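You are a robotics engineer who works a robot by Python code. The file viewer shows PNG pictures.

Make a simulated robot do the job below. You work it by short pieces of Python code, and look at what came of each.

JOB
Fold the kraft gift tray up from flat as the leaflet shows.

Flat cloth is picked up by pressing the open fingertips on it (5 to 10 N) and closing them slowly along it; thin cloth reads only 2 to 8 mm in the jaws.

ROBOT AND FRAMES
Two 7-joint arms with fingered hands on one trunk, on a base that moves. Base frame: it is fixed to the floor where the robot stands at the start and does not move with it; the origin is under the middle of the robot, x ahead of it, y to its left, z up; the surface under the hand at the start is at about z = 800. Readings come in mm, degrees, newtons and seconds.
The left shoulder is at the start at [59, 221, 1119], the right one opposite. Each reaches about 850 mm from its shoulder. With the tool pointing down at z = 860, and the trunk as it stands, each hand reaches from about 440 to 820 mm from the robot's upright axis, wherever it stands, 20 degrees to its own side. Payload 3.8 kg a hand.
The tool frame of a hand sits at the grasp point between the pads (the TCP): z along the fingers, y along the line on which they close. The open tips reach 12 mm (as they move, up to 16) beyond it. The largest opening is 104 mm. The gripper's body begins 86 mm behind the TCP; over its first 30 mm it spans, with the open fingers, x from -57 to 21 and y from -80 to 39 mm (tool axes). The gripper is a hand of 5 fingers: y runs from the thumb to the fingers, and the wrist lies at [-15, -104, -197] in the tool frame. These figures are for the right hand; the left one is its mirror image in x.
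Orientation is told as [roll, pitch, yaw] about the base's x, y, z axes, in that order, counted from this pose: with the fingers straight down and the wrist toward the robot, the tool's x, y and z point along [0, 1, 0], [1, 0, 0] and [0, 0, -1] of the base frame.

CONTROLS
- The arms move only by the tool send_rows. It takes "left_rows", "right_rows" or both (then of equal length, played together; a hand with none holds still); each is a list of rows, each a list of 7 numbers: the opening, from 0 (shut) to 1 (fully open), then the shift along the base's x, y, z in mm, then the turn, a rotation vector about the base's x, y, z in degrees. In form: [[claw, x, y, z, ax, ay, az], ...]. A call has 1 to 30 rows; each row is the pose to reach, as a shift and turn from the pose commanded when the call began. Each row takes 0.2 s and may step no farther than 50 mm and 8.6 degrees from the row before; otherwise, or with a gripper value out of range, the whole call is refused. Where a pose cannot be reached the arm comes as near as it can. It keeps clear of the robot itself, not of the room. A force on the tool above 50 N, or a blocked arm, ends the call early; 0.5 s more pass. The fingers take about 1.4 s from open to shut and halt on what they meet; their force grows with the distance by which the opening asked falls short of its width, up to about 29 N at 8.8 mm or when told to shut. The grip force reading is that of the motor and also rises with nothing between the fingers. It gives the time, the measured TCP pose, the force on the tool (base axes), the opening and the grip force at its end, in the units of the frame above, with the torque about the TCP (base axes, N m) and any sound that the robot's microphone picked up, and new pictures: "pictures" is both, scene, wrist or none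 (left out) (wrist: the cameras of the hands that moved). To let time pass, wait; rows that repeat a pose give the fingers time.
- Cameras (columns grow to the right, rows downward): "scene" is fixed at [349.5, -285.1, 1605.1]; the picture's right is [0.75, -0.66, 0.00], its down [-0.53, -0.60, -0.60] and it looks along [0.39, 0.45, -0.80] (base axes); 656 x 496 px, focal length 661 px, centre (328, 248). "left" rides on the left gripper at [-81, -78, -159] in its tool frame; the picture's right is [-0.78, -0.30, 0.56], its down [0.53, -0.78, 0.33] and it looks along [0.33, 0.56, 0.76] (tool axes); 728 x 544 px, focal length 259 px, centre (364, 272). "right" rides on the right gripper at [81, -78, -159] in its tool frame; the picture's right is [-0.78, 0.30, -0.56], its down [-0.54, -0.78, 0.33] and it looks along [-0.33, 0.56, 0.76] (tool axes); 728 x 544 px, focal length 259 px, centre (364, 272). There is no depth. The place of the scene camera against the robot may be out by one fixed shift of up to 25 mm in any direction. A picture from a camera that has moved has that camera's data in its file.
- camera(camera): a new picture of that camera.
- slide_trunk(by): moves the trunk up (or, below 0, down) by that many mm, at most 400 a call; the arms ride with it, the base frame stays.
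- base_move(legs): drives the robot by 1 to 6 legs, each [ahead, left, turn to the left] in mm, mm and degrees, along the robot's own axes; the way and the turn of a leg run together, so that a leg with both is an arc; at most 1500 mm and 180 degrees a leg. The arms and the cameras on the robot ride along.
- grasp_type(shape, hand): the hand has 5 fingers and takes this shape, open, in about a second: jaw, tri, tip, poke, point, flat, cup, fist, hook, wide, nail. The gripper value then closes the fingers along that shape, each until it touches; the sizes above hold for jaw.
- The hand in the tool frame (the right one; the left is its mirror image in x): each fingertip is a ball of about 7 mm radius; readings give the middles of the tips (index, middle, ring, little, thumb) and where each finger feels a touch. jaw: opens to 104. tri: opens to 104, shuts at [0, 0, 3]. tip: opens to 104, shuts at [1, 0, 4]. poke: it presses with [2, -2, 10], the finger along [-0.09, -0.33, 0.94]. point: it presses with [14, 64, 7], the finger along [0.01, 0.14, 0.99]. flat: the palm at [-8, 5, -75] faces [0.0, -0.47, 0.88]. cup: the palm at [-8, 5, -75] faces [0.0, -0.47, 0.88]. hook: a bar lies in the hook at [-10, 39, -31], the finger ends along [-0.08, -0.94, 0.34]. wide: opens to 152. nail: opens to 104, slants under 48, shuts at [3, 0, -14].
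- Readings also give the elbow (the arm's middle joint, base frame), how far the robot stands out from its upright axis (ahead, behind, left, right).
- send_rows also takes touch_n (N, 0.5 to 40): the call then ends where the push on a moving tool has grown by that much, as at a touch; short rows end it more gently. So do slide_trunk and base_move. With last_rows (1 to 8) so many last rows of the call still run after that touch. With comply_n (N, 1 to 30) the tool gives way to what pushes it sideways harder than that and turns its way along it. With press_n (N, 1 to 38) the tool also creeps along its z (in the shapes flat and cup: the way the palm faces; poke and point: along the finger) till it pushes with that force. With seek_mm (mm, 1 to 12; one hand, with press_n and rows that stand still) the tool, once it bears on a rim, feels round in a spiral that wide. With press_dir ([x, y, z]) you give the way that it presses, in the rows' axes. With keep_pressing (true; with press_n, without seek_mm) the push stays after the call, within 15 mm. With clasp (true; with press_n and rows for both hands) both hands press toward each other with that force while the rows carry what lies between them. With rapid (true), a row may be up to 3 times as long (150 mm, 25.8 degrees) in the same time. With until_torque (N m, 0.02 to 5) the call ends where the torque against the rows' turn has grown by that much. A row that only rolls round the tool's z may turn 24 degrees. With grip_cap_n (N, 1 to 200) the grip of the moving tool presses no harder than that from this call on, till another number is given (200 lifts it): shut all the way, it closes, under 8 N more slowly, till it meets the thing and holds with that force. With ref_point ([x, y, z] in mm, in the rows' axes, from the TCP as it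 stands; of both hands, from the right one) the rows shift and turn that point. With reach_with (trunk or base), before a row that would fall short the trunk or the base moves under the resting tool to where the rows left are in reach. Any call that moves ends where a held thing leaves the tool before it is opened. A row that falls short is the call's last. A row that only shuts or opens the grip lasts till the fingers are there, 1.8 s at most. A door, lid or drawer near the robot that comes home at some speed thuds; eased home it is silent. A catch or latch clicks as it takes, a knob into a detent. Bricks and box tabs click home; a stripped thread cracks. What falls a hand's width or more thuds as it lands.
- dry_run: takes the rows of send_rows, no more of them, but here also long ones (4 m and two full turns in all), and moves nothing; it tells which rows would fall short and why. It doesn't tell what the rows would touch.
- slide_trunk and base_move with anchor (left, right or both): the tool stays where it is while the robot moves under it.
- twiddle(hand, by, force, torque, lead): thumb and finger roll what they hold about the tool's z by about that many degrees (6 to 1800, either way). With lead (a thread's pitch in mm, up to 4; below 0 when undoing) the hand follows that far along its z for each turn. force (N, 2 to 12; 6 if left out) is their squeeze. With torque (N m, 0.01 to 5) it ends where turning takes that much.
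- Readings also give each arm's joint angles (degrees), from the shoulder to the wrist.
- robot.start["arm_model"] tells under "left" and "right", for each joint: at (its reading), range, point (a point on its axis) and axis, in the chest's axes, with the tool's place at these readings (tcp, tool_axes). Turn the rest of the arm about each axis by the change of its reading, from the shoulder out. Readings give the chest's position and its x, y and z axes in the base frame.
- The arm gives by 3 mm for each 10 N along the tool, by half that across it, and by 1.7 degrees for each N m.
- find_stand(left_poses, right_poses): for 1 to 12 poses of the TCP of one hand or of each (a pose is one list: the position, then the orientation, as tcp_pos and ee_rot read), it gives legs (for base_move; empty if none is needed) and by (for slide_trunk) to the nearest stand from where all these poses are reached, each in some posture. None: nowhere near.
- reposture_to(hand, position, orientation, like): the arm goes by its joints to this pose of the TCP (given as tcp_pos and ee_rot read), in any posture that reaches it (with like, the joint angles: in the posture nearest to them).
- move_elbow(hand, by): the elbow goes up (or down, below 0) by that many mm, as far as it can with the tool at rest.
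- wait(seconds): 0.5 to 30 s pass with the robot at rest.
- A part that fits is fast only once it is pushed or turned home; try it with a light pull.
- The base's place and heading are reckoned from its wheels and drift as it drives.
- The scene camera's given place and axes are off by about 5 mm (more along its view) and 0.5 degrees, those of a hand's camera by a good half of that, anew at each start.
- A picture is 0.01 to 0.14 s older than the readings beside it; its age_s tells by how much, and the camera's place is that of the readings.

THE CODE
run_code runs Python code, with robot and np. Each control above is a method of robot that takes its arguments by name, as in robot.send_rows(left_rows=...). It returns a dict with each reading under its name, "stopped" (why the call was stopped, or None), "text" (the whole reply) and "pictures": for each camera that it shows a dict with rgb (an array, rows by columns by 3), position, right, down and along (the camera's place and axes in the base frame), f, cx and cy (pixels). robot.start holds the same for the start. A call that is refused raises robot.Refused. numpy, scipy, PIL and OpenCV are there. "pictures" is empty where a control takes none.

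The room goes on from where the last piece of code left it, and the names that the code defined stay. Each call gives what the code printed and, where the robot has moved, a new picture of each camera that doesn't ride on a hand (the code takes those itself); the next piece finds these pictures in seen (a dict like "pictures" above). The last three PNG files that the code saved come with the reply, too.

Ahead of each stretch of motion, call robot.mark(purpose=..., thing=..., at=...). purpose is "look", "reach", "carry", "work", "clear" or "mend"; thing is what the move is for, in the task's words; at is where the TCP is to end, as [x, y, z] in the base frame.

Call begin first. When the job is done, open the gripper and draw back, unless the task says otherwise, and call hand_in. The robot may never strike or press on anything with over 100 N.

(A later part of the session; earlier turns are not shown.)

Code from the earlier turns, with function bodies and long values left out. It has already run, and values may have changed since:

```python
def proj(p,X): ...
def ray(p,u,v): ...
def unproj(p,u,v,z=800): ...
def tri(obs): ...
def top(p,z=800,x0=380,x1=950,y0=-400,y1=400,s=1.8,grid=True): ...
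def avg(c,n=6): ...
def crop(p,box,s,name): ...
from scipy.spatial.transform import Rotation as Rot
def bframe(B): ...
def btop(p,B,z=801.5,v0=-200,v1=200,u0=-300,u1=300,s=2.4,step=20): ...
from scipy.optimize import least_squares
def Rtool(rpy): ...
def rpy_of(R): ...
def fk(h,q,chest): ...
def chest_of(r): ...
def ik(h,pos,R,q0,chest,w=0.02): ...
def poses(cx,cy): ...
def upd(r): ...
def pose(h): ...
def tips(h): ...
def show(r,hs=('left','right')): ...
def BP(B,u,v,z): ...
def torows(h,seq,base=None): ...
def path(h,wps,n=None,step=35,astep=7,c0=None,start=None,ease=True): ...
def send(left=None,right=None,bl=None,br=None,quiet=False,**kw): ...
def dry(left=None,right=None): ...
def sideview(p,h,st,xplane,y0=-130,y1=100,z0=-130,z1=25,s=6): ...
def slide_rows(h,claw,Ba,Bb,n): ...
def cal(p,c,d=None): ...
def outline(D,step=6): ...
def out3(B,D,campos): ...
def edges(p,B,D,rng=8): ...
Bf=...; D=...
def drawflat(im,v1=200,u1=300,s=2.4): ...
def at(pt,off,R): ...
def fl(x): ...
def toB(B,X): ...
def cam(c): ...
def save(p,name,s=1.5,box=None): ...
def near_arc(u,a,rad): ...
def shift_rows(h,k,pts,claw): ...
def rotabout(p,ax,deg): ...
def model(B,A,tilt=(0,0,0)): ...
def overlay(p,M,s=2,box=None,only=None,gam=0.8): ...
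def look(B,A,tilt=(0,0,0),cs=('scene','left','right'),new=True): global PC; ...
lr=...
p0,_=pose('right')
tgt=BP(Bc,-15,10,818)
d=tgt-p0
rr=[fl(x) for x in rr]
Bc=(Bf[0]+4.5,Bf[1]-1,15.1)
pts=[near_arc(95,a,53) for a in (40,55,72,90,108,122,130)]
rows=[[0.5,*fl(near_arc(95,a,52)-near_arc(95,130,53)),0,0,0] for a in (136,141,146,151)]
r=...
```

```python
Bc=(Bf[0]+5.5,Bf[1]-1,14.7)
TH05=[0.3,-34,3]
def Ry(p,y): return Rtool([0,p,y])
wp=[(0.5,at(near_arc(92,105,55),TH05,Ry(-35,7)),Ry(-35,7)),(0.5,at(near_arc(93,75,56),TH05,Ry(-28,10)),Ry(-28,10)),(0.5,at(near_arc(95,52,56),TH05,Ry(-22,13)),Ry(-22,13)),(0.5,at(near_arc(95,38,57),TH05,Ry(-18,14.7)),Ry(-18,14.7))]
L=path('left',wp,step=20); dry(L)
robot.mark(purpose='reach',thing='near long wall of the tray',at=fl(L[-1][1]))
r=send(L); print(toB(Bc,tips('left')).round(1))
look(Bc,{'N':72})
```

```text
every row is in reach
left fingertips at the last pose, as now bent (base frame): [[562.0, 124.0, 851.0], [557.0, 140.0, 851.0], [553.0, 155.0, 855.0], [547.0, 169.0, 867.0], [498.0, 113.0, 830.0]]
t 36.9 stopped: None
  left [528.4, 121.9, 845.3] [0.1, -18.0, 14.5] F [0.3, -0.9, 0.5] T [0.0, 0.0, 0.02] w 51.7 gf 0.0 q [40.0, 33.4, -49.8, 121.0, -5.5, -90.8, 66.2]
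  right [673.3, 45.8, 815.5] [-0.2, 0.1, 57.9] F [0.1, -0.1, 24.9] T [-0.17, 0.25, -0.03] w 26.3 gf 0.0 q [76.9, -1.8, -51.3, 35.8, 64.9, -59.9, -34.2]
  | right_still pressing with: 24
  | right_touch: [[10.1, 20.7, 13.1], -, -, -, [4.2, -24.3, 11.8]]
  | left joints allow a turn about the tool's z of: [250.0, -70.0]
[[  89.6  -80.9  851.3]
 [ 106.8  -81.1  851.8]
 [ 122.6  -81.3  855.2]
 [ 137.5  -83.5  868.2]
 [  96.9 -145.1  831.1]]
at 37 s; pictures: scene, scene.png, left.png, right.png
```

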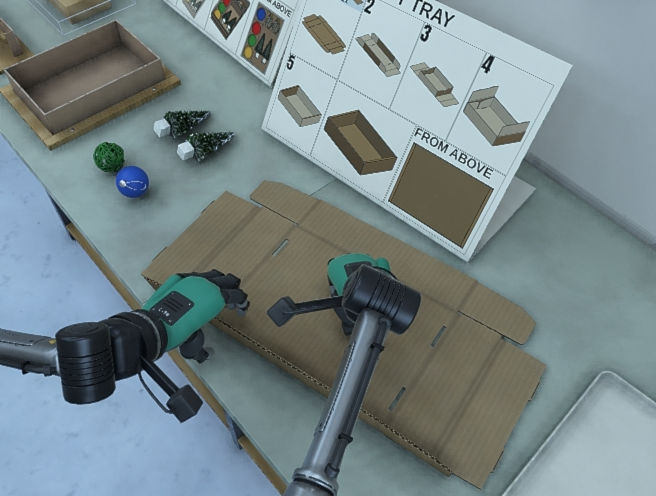

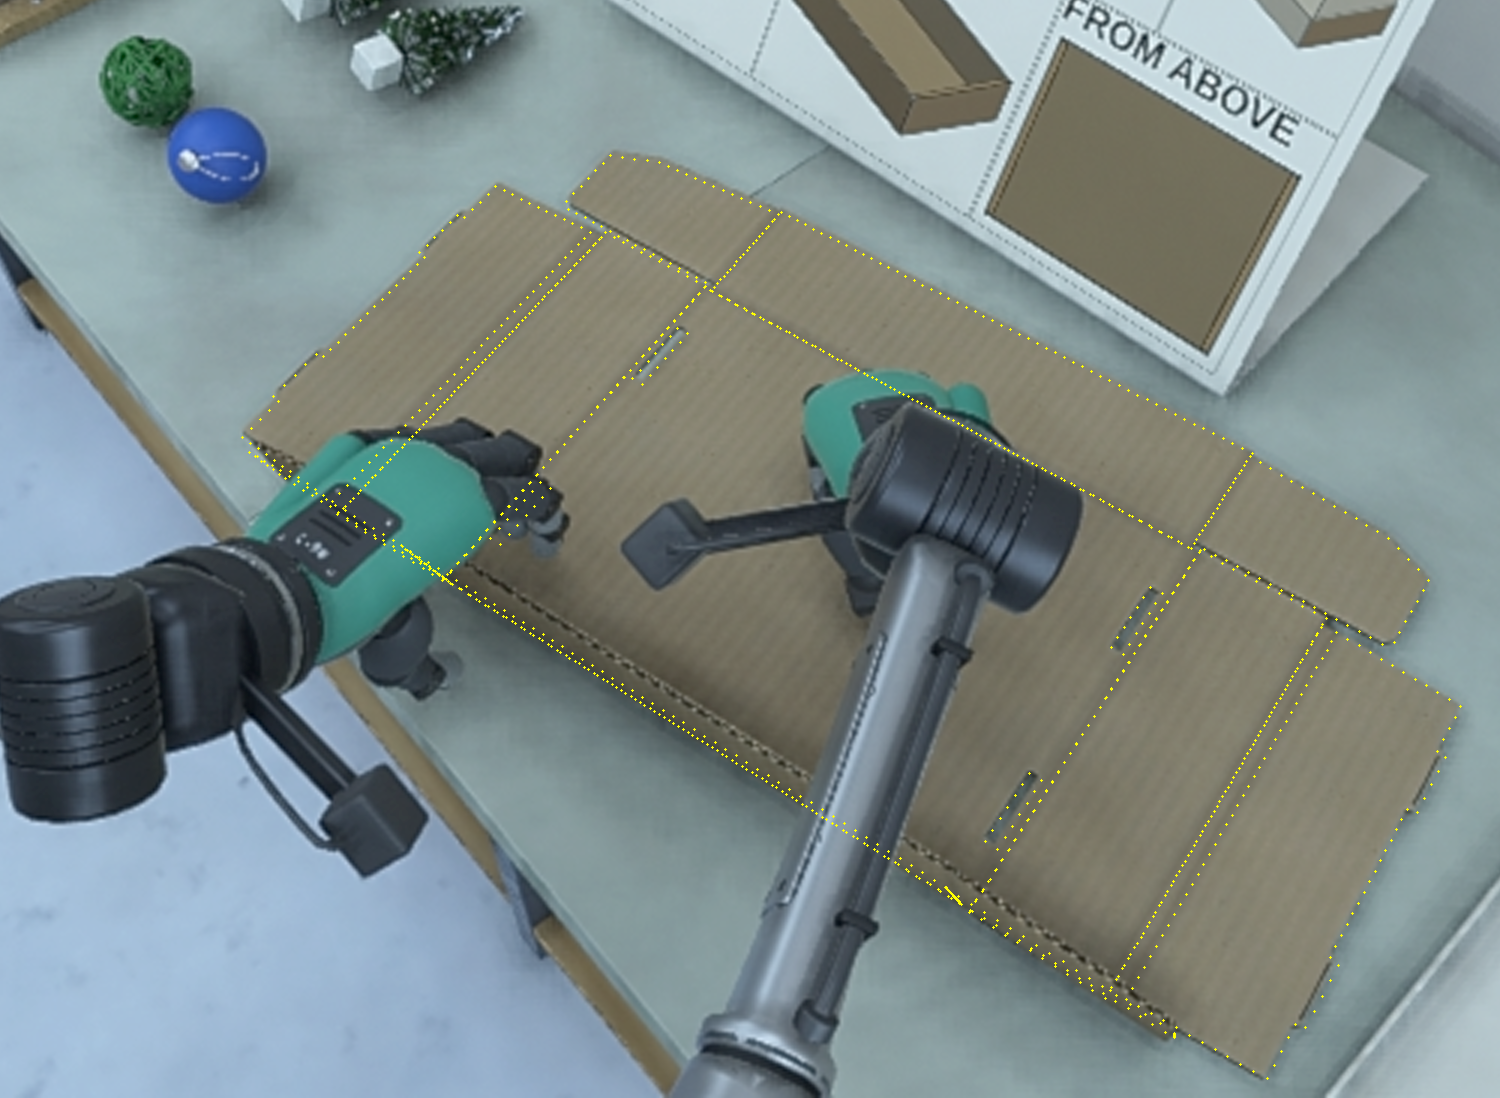

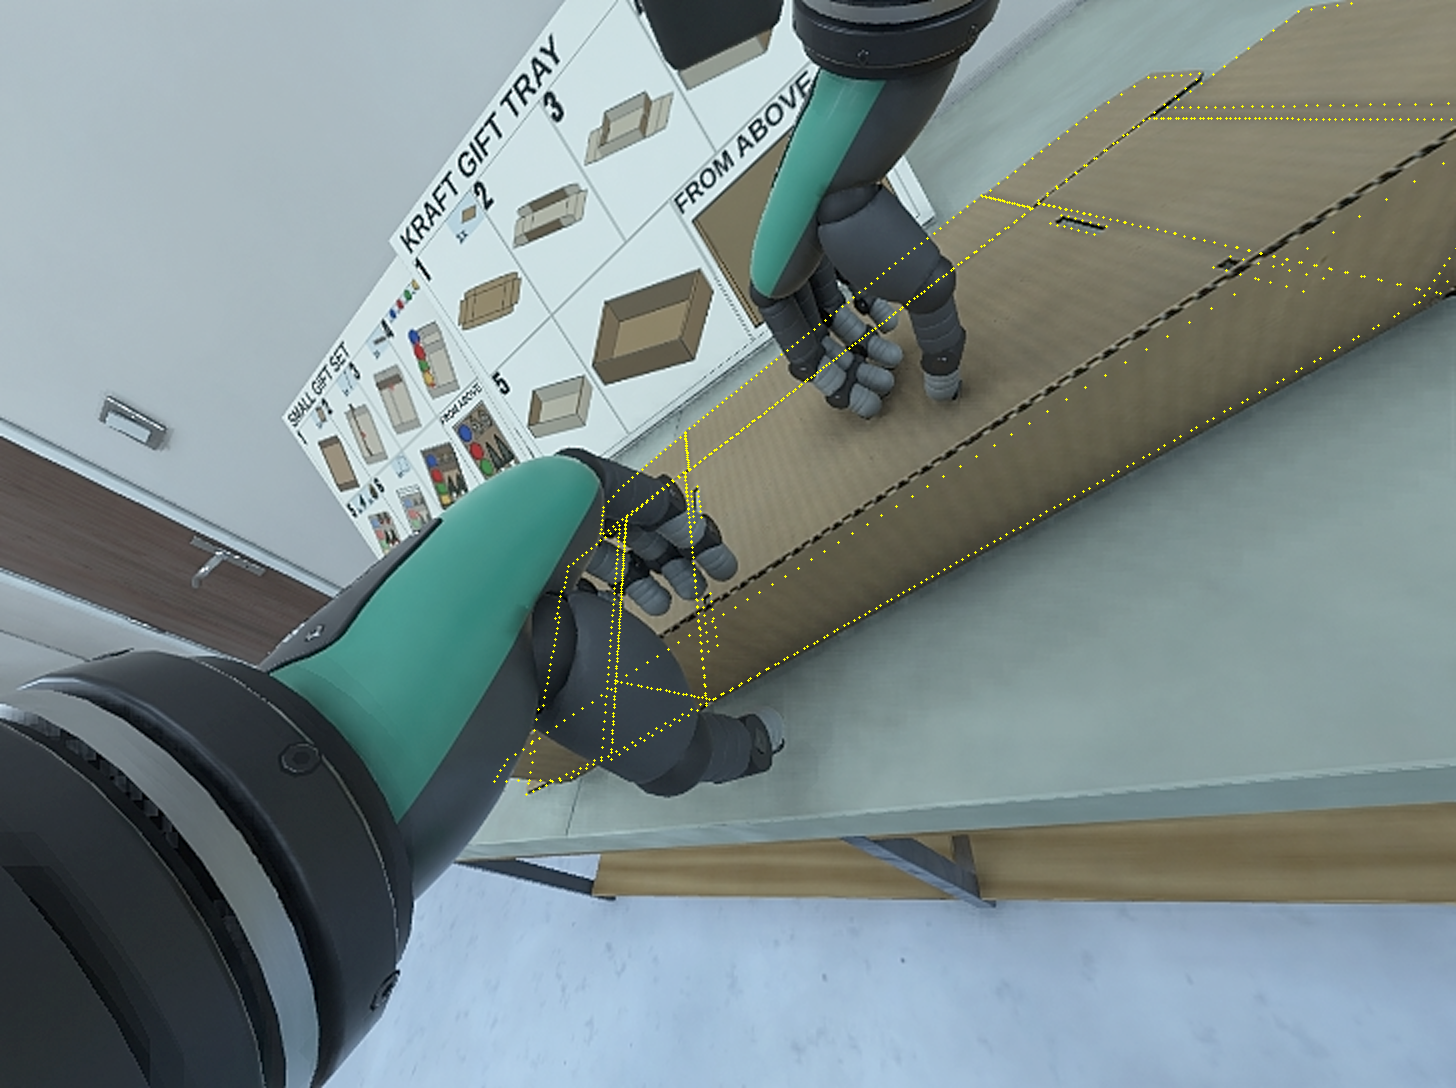

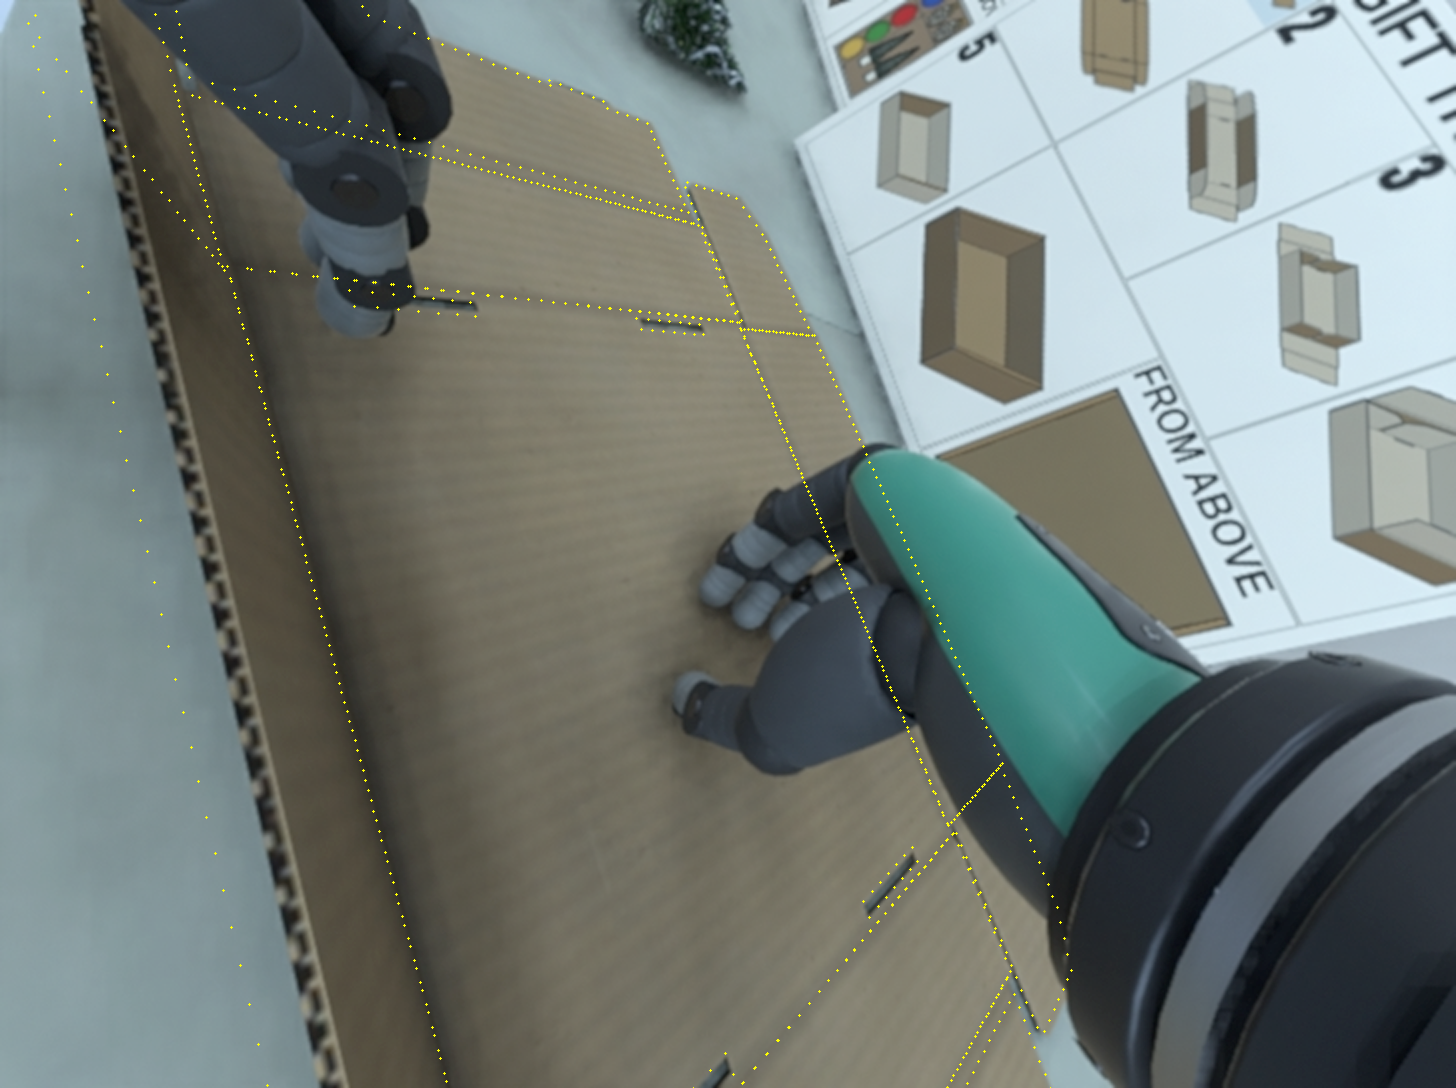

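```python
Bc=(Bf[0]+5.8,Bf[1]-0.7,14.7)
pg=near_arc(96,82,44); Rg=Ry(-8,14.7)
L=path('left',[(0.3,pg,Rg)],n=3,c0=0.5)+[(0,pg,Rg)]*2
p0,R0r=pose('right')
rr=[fl([.25,0,0,z,0,0,a]) for z,a in ((8,0),(22,-2),(38,-7),(48,-12),(52,-15))]
robot.mark(purpose='reach',thing='near long wall of the tray',at=fl(pg))
r=upd(robot.send_rows(left_rows=torows('left',L),right_rows=rr,grip_cap_n=18)); show(r)
print(toB(Bc,tips('left')).round(1))
look(Bc,{'N':82},cs=('scene','left'))
```

```text
t 39.3 stopped: None
  left [532.6, 123.9, 844.8] [0.3, -8.1, 14.8] F [0.5, -0.9, 1.4] T [0.01, 0.02, -0.03] w 0.0 gf 6.8 q [42.9, 30.7, -44.9, 117.1, 5.9, -95.2, 61.0]
  right [673.1, 43.2, 851.4] [-0.1, 0.5, 43.1] F [1.1, 0.0, -0.6] T [0.02, 0.0, 0.01] w 27.9 gf 0.1 q [75.8, 3.9, -53.9, 52.5, 53.5, -62.9, -6.4]
  | left_touch: [-, [11.0, -0.9, 4.8], [26.9, -0.8, 1.1], -, [-0.2, -4.5, 2.6]]
  | left joints allow a turn about the tool's z of: [230.0, -30.0]
  | right joints allow a turn about the tool's z of: [80.0, -20.0]
[[  90.1 -102.6  841.7]
 [ 107.9 -104.1  839.5]
 [ 124.  -104.6  844.4]
 [ 139.6 -106.1  857.4]
 [  96.2 -119.7  839.1]]
at 39 s; pictures: scene, scene.png, left.png
```

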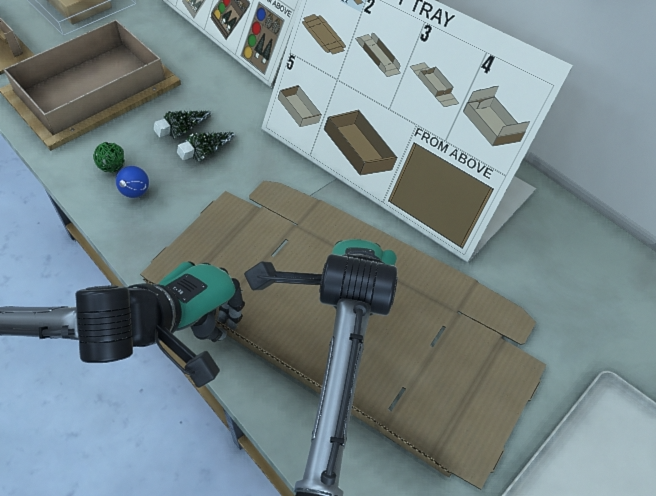

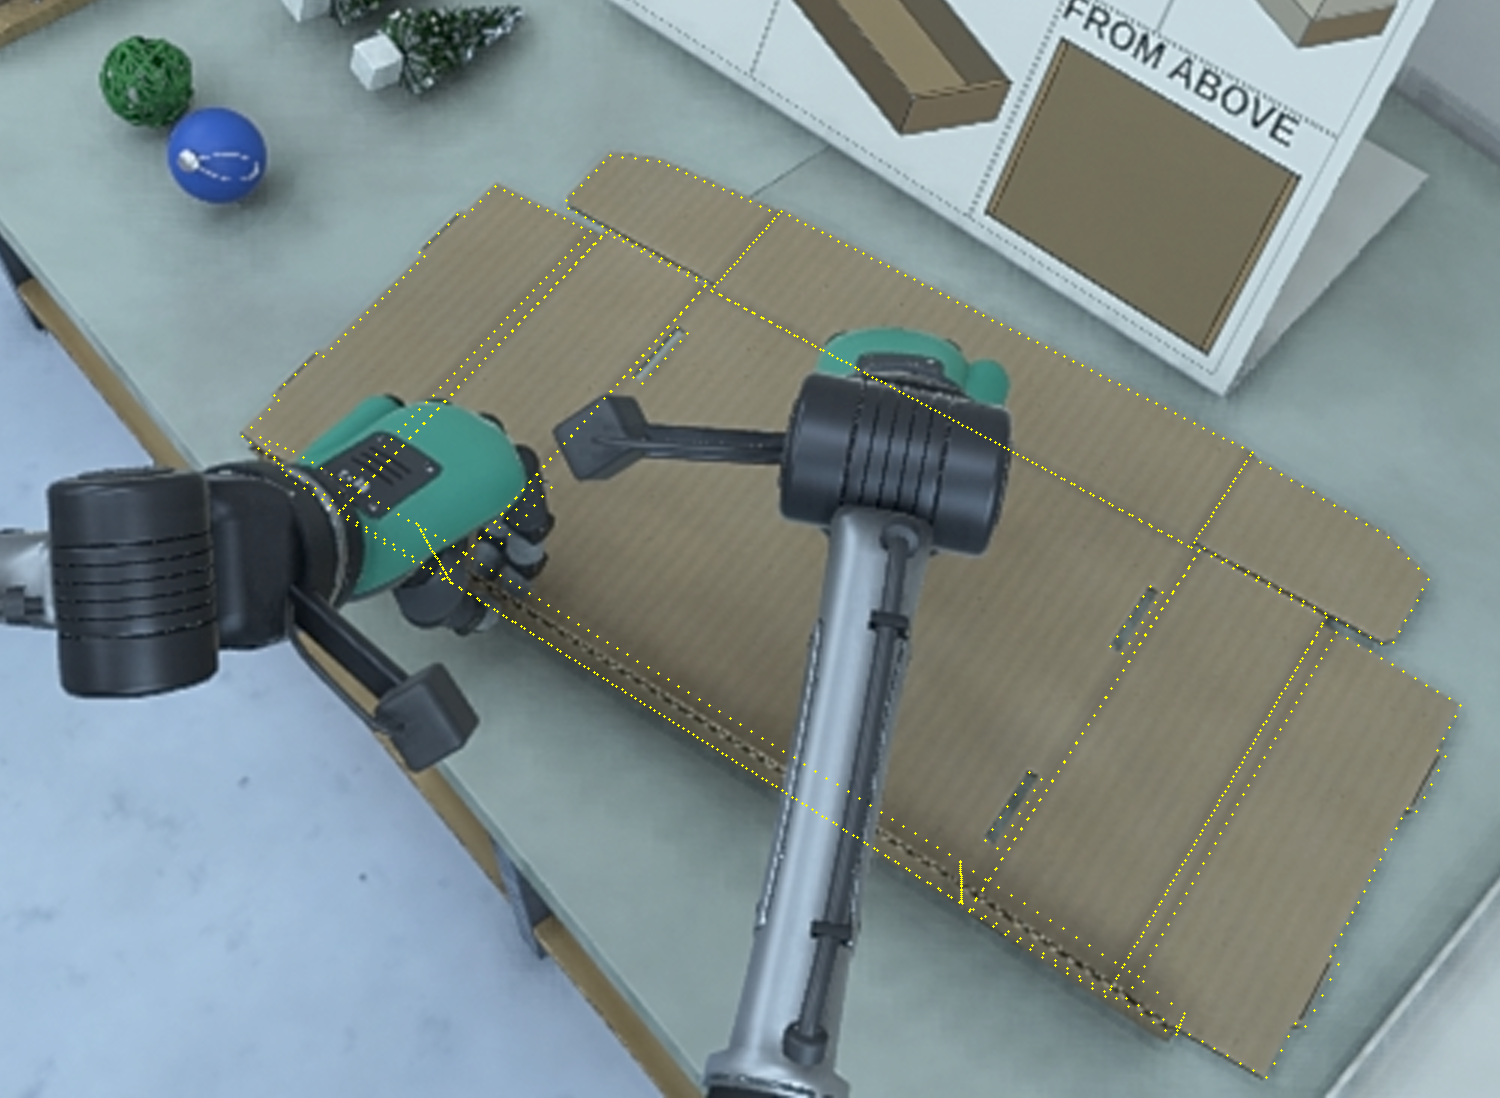

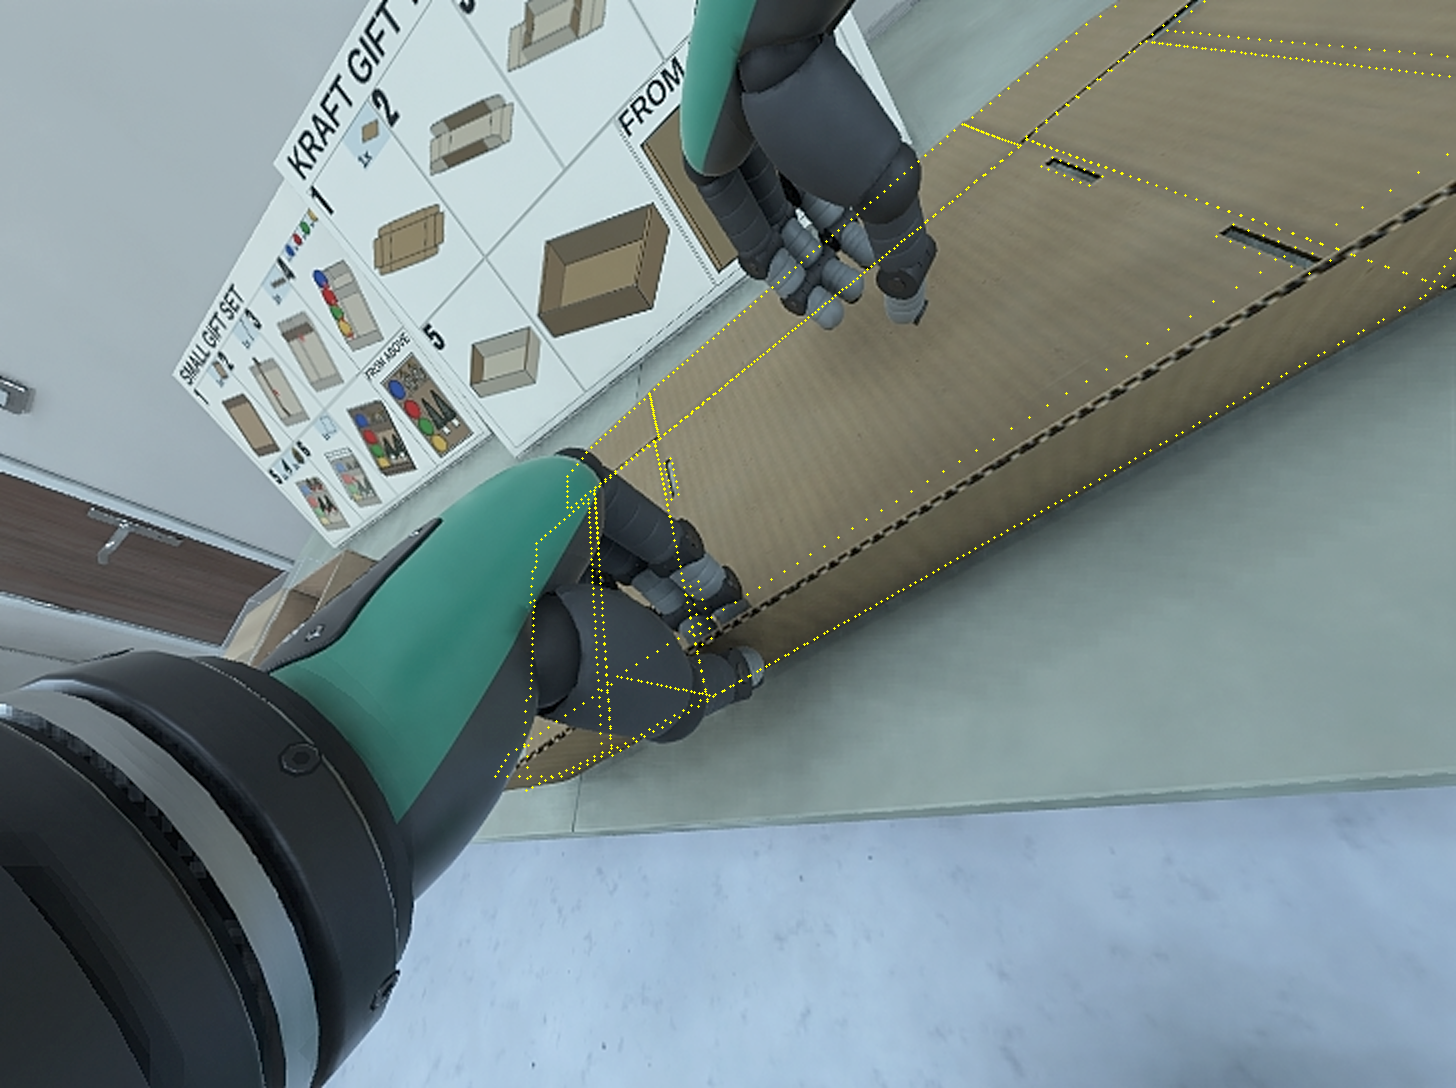

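```python
B1=(548,51,-0.86)
lr=slide_rows('left',0,Bc,B1,11)
for i,x in enumerate(lr): x[3]+=1.0
Rw=path('right',[(0.6,[690,5,872],Ry(0,20)),(1,BP(B1,-72,160,866),Ry(0,-0.9))],n=11,c0=.25)
print(robot.dry_run(left_rows=lr,right_rows=torows('right',Rw))['text'])
robot.mark(purpose='carry',thing='kraft gift tray blank',at=fl(pose('left')[0]+lr[-1][1:4]))
r=upd(robot.send_rows(left_rows=lr,right_rows=torows('right',Rw))); show(r)
look(B1,{'N':78})
```

```text
every row is in reach
left fingertips at the last pose, as now bent (base frame): [[448.0, 142.0, 843.0], [448.0, 159.0, 842.0], [447.0, 175.0, 846.0], [446.0, 191.0, 859.0], [432.0, 148.0, 840.0]]
right fingertips at the last pose, as now bent (base frame): [[726.0, -16.0, 862.0], [726.0, -33.0, 862.0], [726.0, -49.0, 866.0], [728.0, -65.0, 878.0], [685.0, -21.0, 863.0]]
t 42.0 stopped: None
  left [442.0, 148.1, 845.6] [0.4, -8.1, -0.6] F [0.2, 0.0, -0.2] T [0.0, -0.08, 0.01] w 0.0 gf 17.7 q [28.6, 50.4, -38.8, 139.1, 15.3, -85.5, 57.3]
  right [707.0, -21.5, 866.3] [0.2, 0.1, -0.9] F [0.6, -0.1, 0.8] T [-0.05, 0.0, 0.02] w 97.3 gf 0.0 q [77.7, 6.0, -57.3, 55.7, 30.1, -72.0, 42.7]
  | left_touch: [[-7.5, 2.0, 3.9], [9.5, -1.7, 3.8], [26.1, -5.6, -1.0], -, [-0.4, -1.9, 2.3]]
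  | left joints allow a turn about the tool's z of: [240.0, -40.0]
  | right joints allow a turn about the tool's z of: [40.0, -60.0]
at 46 s; pictures: scene, scene.png, left.png, right.png
```

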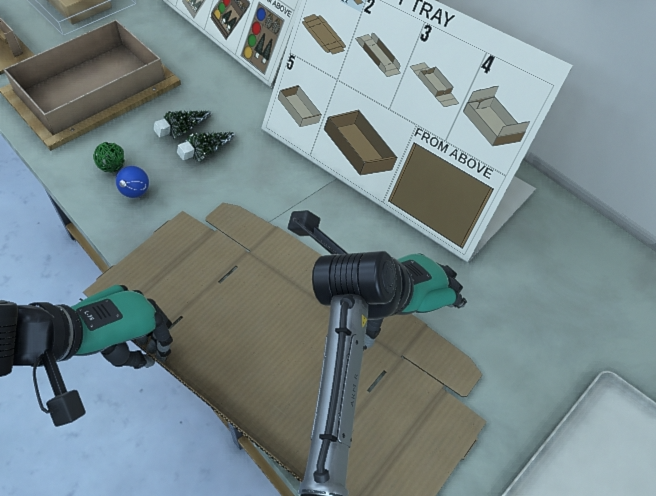

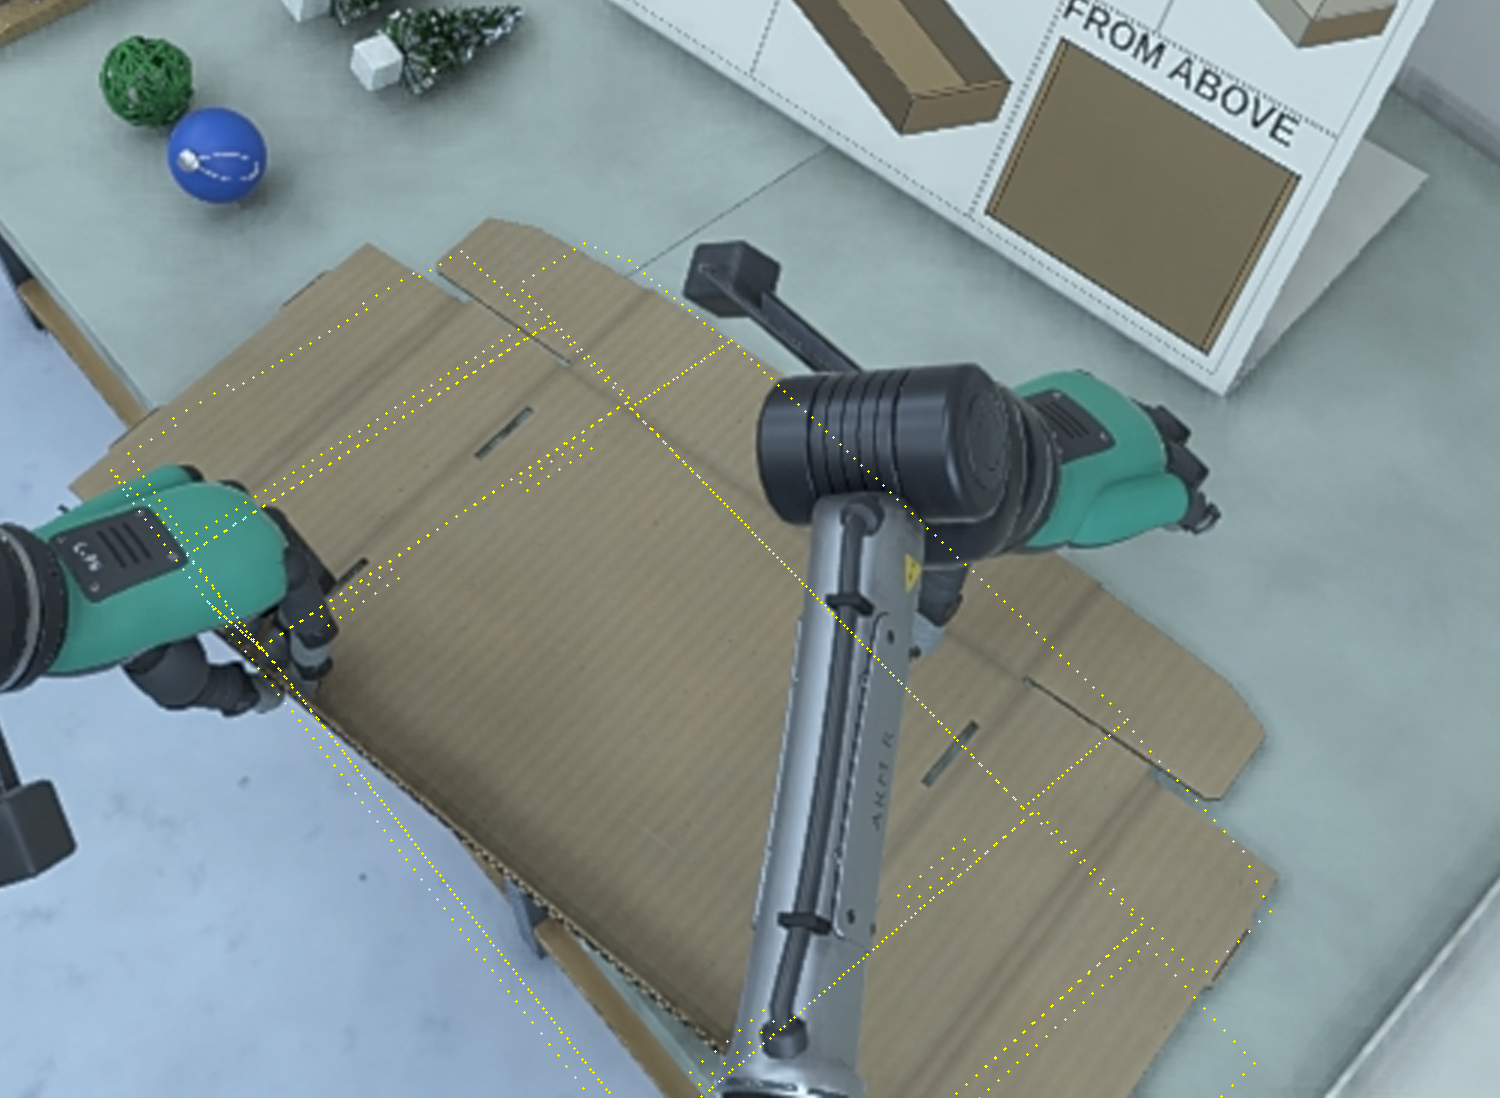

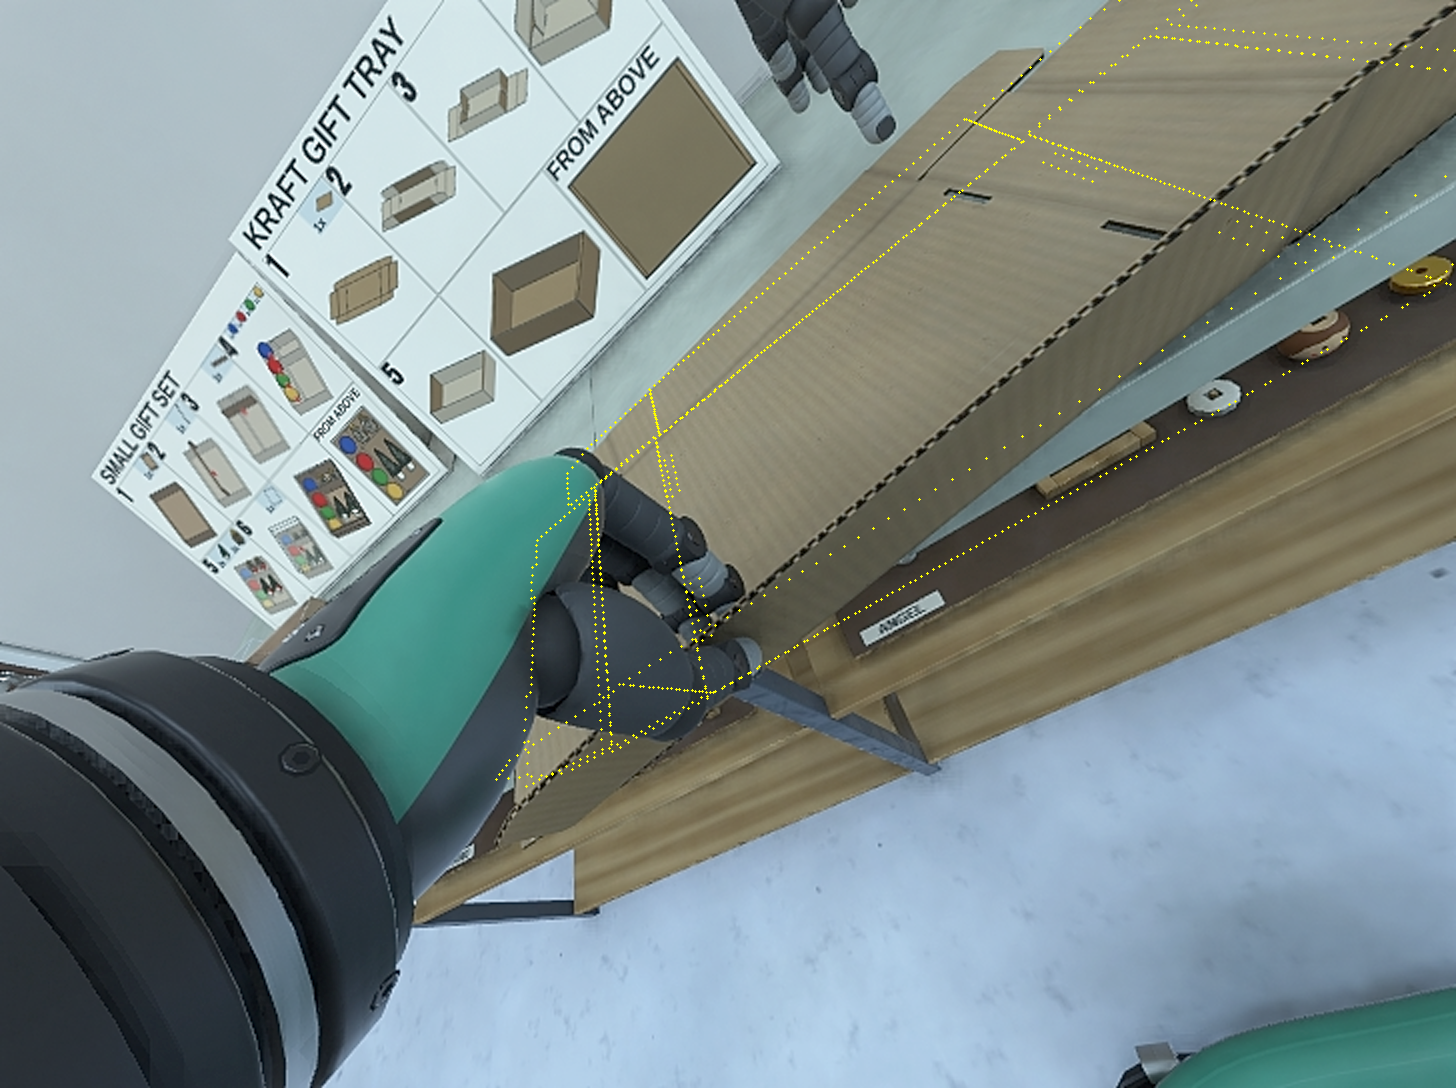

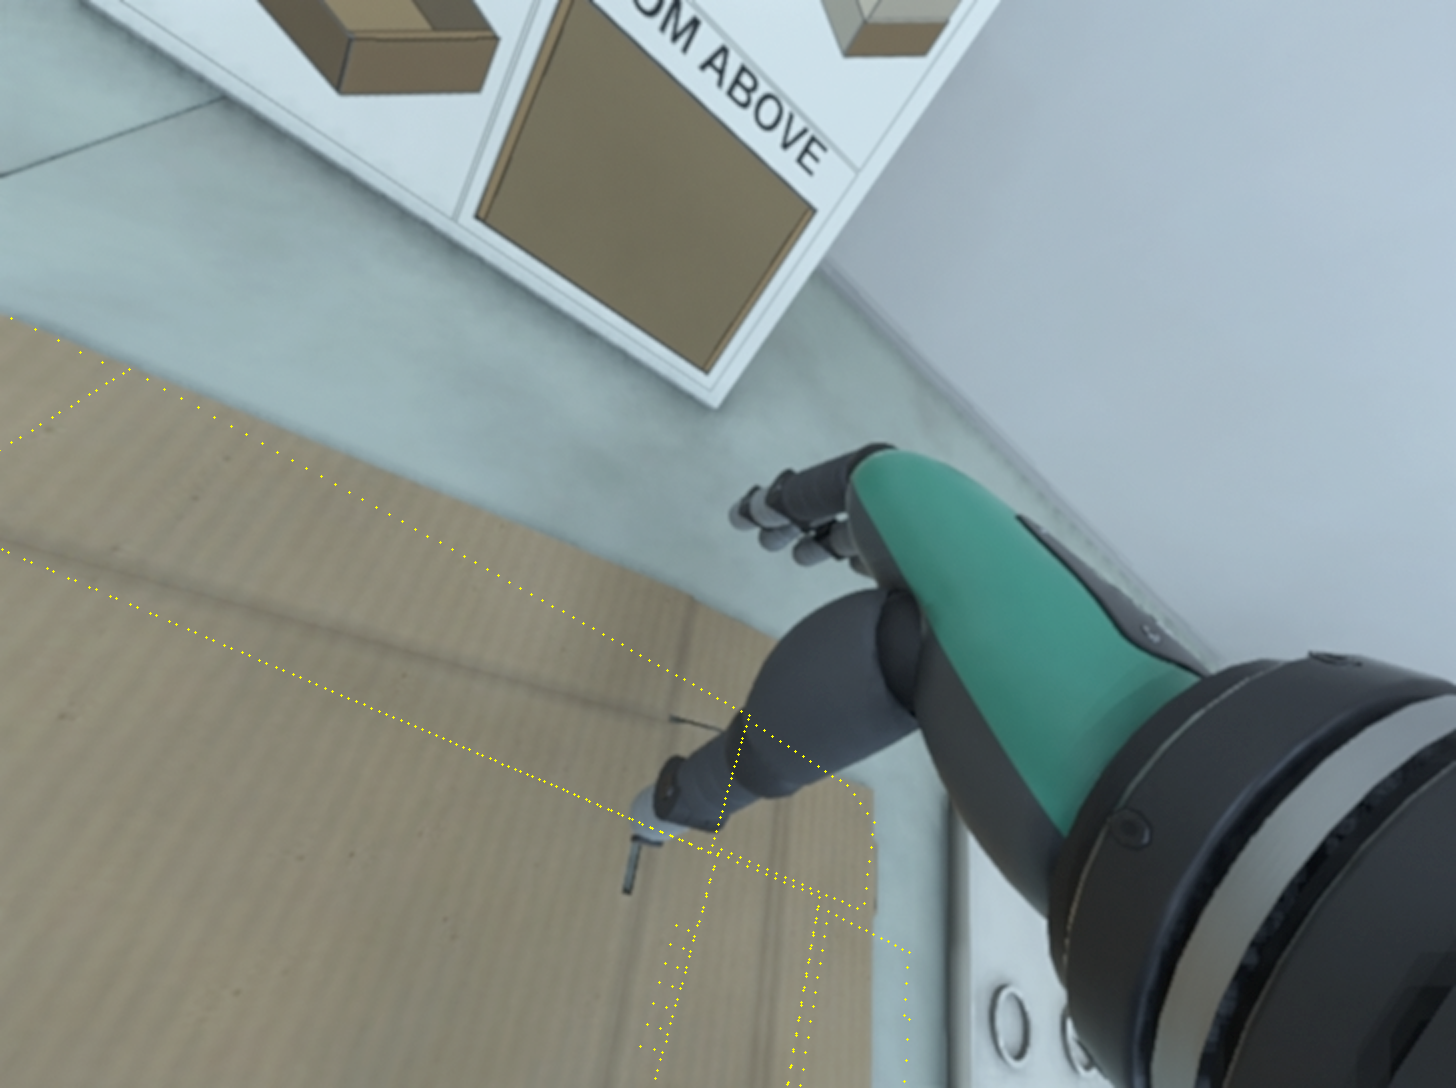

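```python
def fitB(B,cs=('scene','left','right'),keep=lambda u,v:v>-100,rngs=(14,8,6)):
    B=np.array(B,float); pts,_=outline(D)
    for rng in rngs:
        obs={c:[(i,uv) for i,uv in edges(PC[c],B,D,rng) if keep(*pts[i])] for c in cs}
        def f(b):
            out=[]
            for c in cs:
                X,N=out3(b,D,PC[c]['position'])
                out+=[(unproj(PC[c],uv[0],uv[1],X[i,2])-X[i])@N[i] for i,uv in obs[c]]
            return np.array(out)
        s=least_squares(f,B,loss='soft_l1'); B=s.x
    print('fit',B.round(1),{c:len(o) for c,o in obs.items()},np.median(abs(s.fun)).round(2)); return tuple(B)
Bc=fitB((566,72.4,10))
look(Bc,{'N':78},new=False,cs=('scene','left'))
r=robot.camera(camera='scene'); print(r['text'])
```

```text
fit [565.6  72.8   9.7] {'scene': 100, 'left': 70, 'right': 65} 1.26
taken
at 48 s; pictures: scene.png, left.png
```

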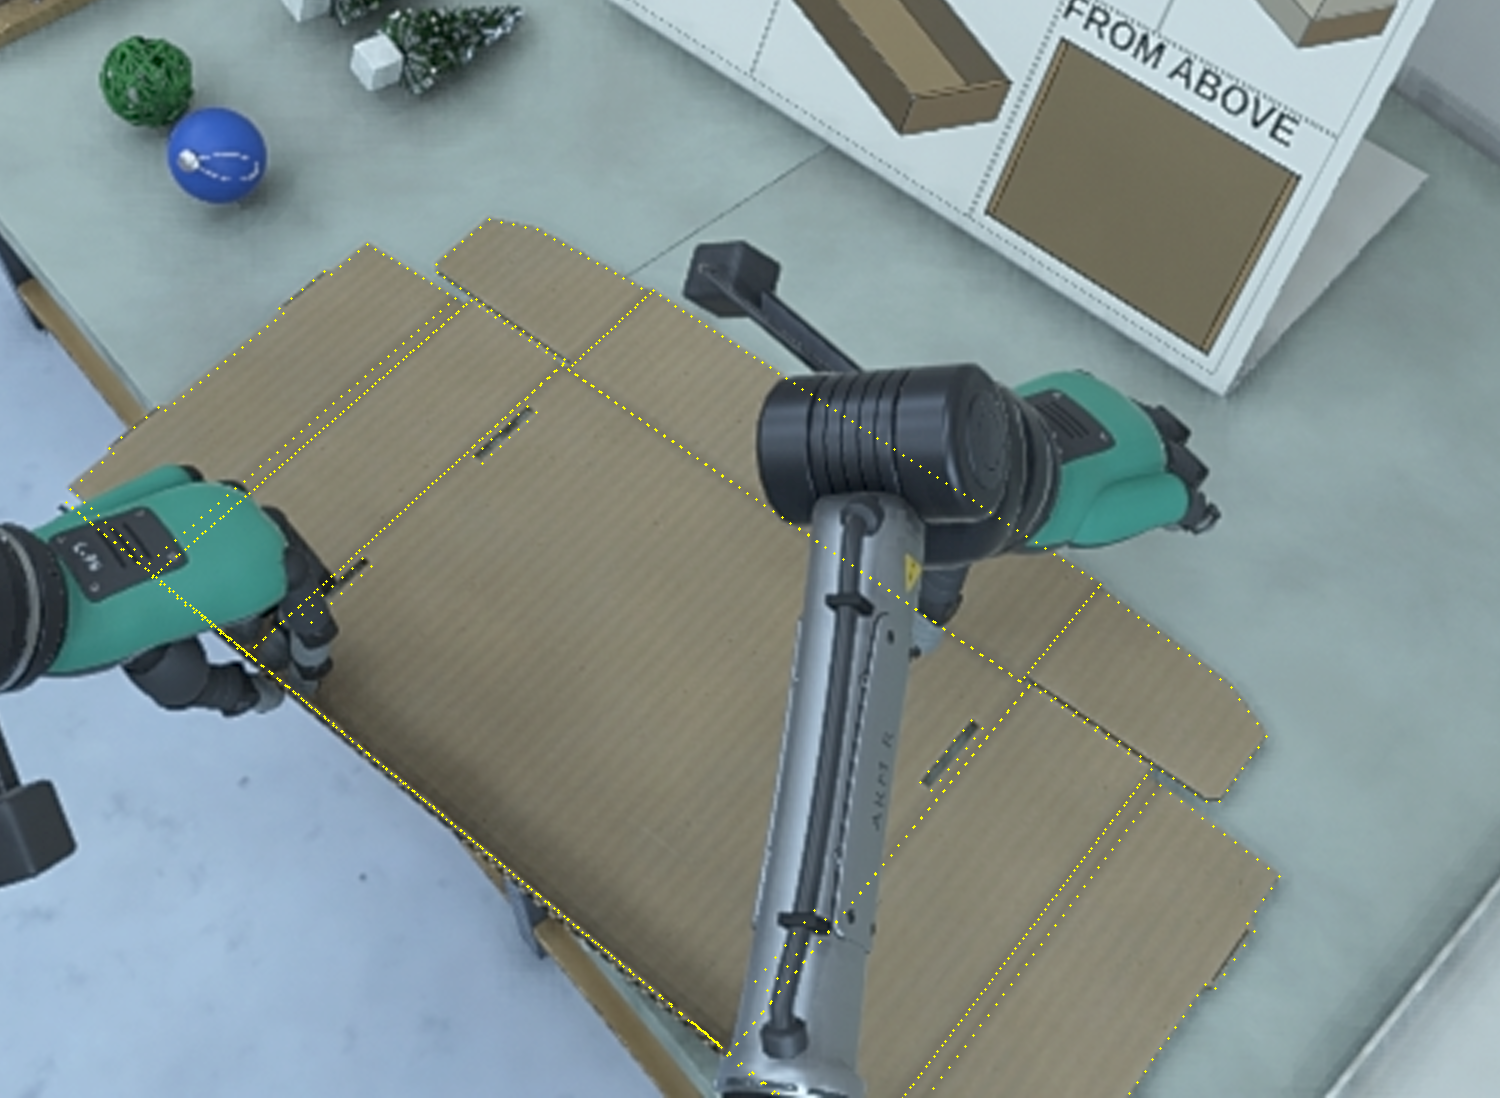

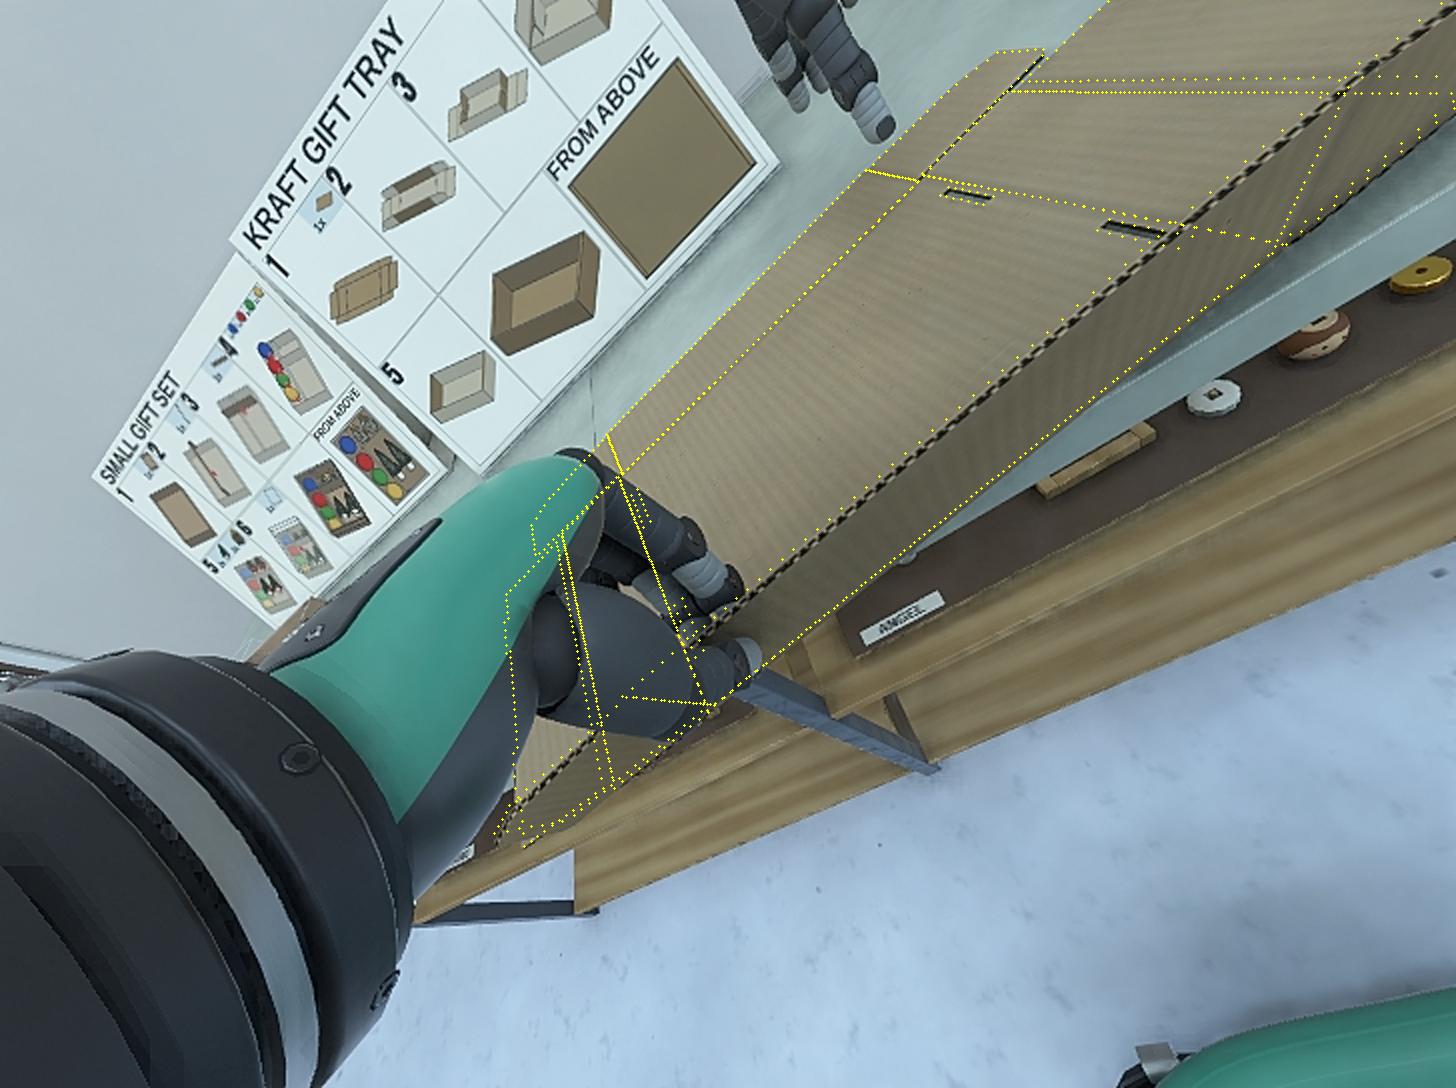

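```python
lr=[[0,0,0,0,0,0,a] for a in (-1.5,-4.5,-8,-10.5,-11.5)]
robot.mark(purpose='carry',thing='kraft gift tray blank',at=fl(pose('left')[0]))
r=upd(robot.send_rows(left_rows=lr,grip_cap_n=28)); show(r)
PC={c:cam(c) for c in ('scene','left','right')}
best=None
def about(B,piv,da):
    p=Rot.from_euler('z',da,degrees=True).apply([B[0]-piv[0],B[1]-piv[1],0]); return (p[0]+piv[0],p[1]+piv[1],B[2]+da)
cands=[about(Bc,(442,148),da) for da in np.arange(-14,1,1.)]
sc=[sum(len(edges(PC[c],b,D,6)) for c in PC) for b in cands]; print(sc)
Bc=fitB(cands[int(np.argmax(sc))])
look(Bc,{'N':78},new=False,cs=('scene','left'))
```

```text
t 49.7 stopped: None
  left [441.9, 149.0, 846.4] [0.1, -8.0, -12.1] F [0.9, 0.1, -0.4] T [-0.09, -0.07, 0.09] w 0.0 gf 28.0 q [27.3, 56.8, -35.4, 138.8, 25.1, -73.5, 48.3]
  right [707.0, -21.4, 866.2] [0.2, 0.1, -0.9] F [-0.8, -0.1, -0.6] T [-0.03, 0.01, 0.02] w 97.5 gf 0.0 q [77.7, 6.0, -57.3, 55.7, 30.1, -72.0, 42.7]
  | left_touch: [[-6.6, 2.6, 4.2], [7.8, -0.4, 3.9], [24.2, -7.5, -0.7], -, [0.9, -2.2, 2.0]]
  | left joints allow a turn about the tool's z of: [230.0, -50.0]
[60, 40, 39, 43, 48, 59, 78, 157, 227, 221, 121, 85, 65, 60, 55]
fit [557.8  62.4   4.2] {'scene': 90, 'left': 74, 'right': 64} 0.36
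at 52 s; pictures: scene, scene.png, left.png
```

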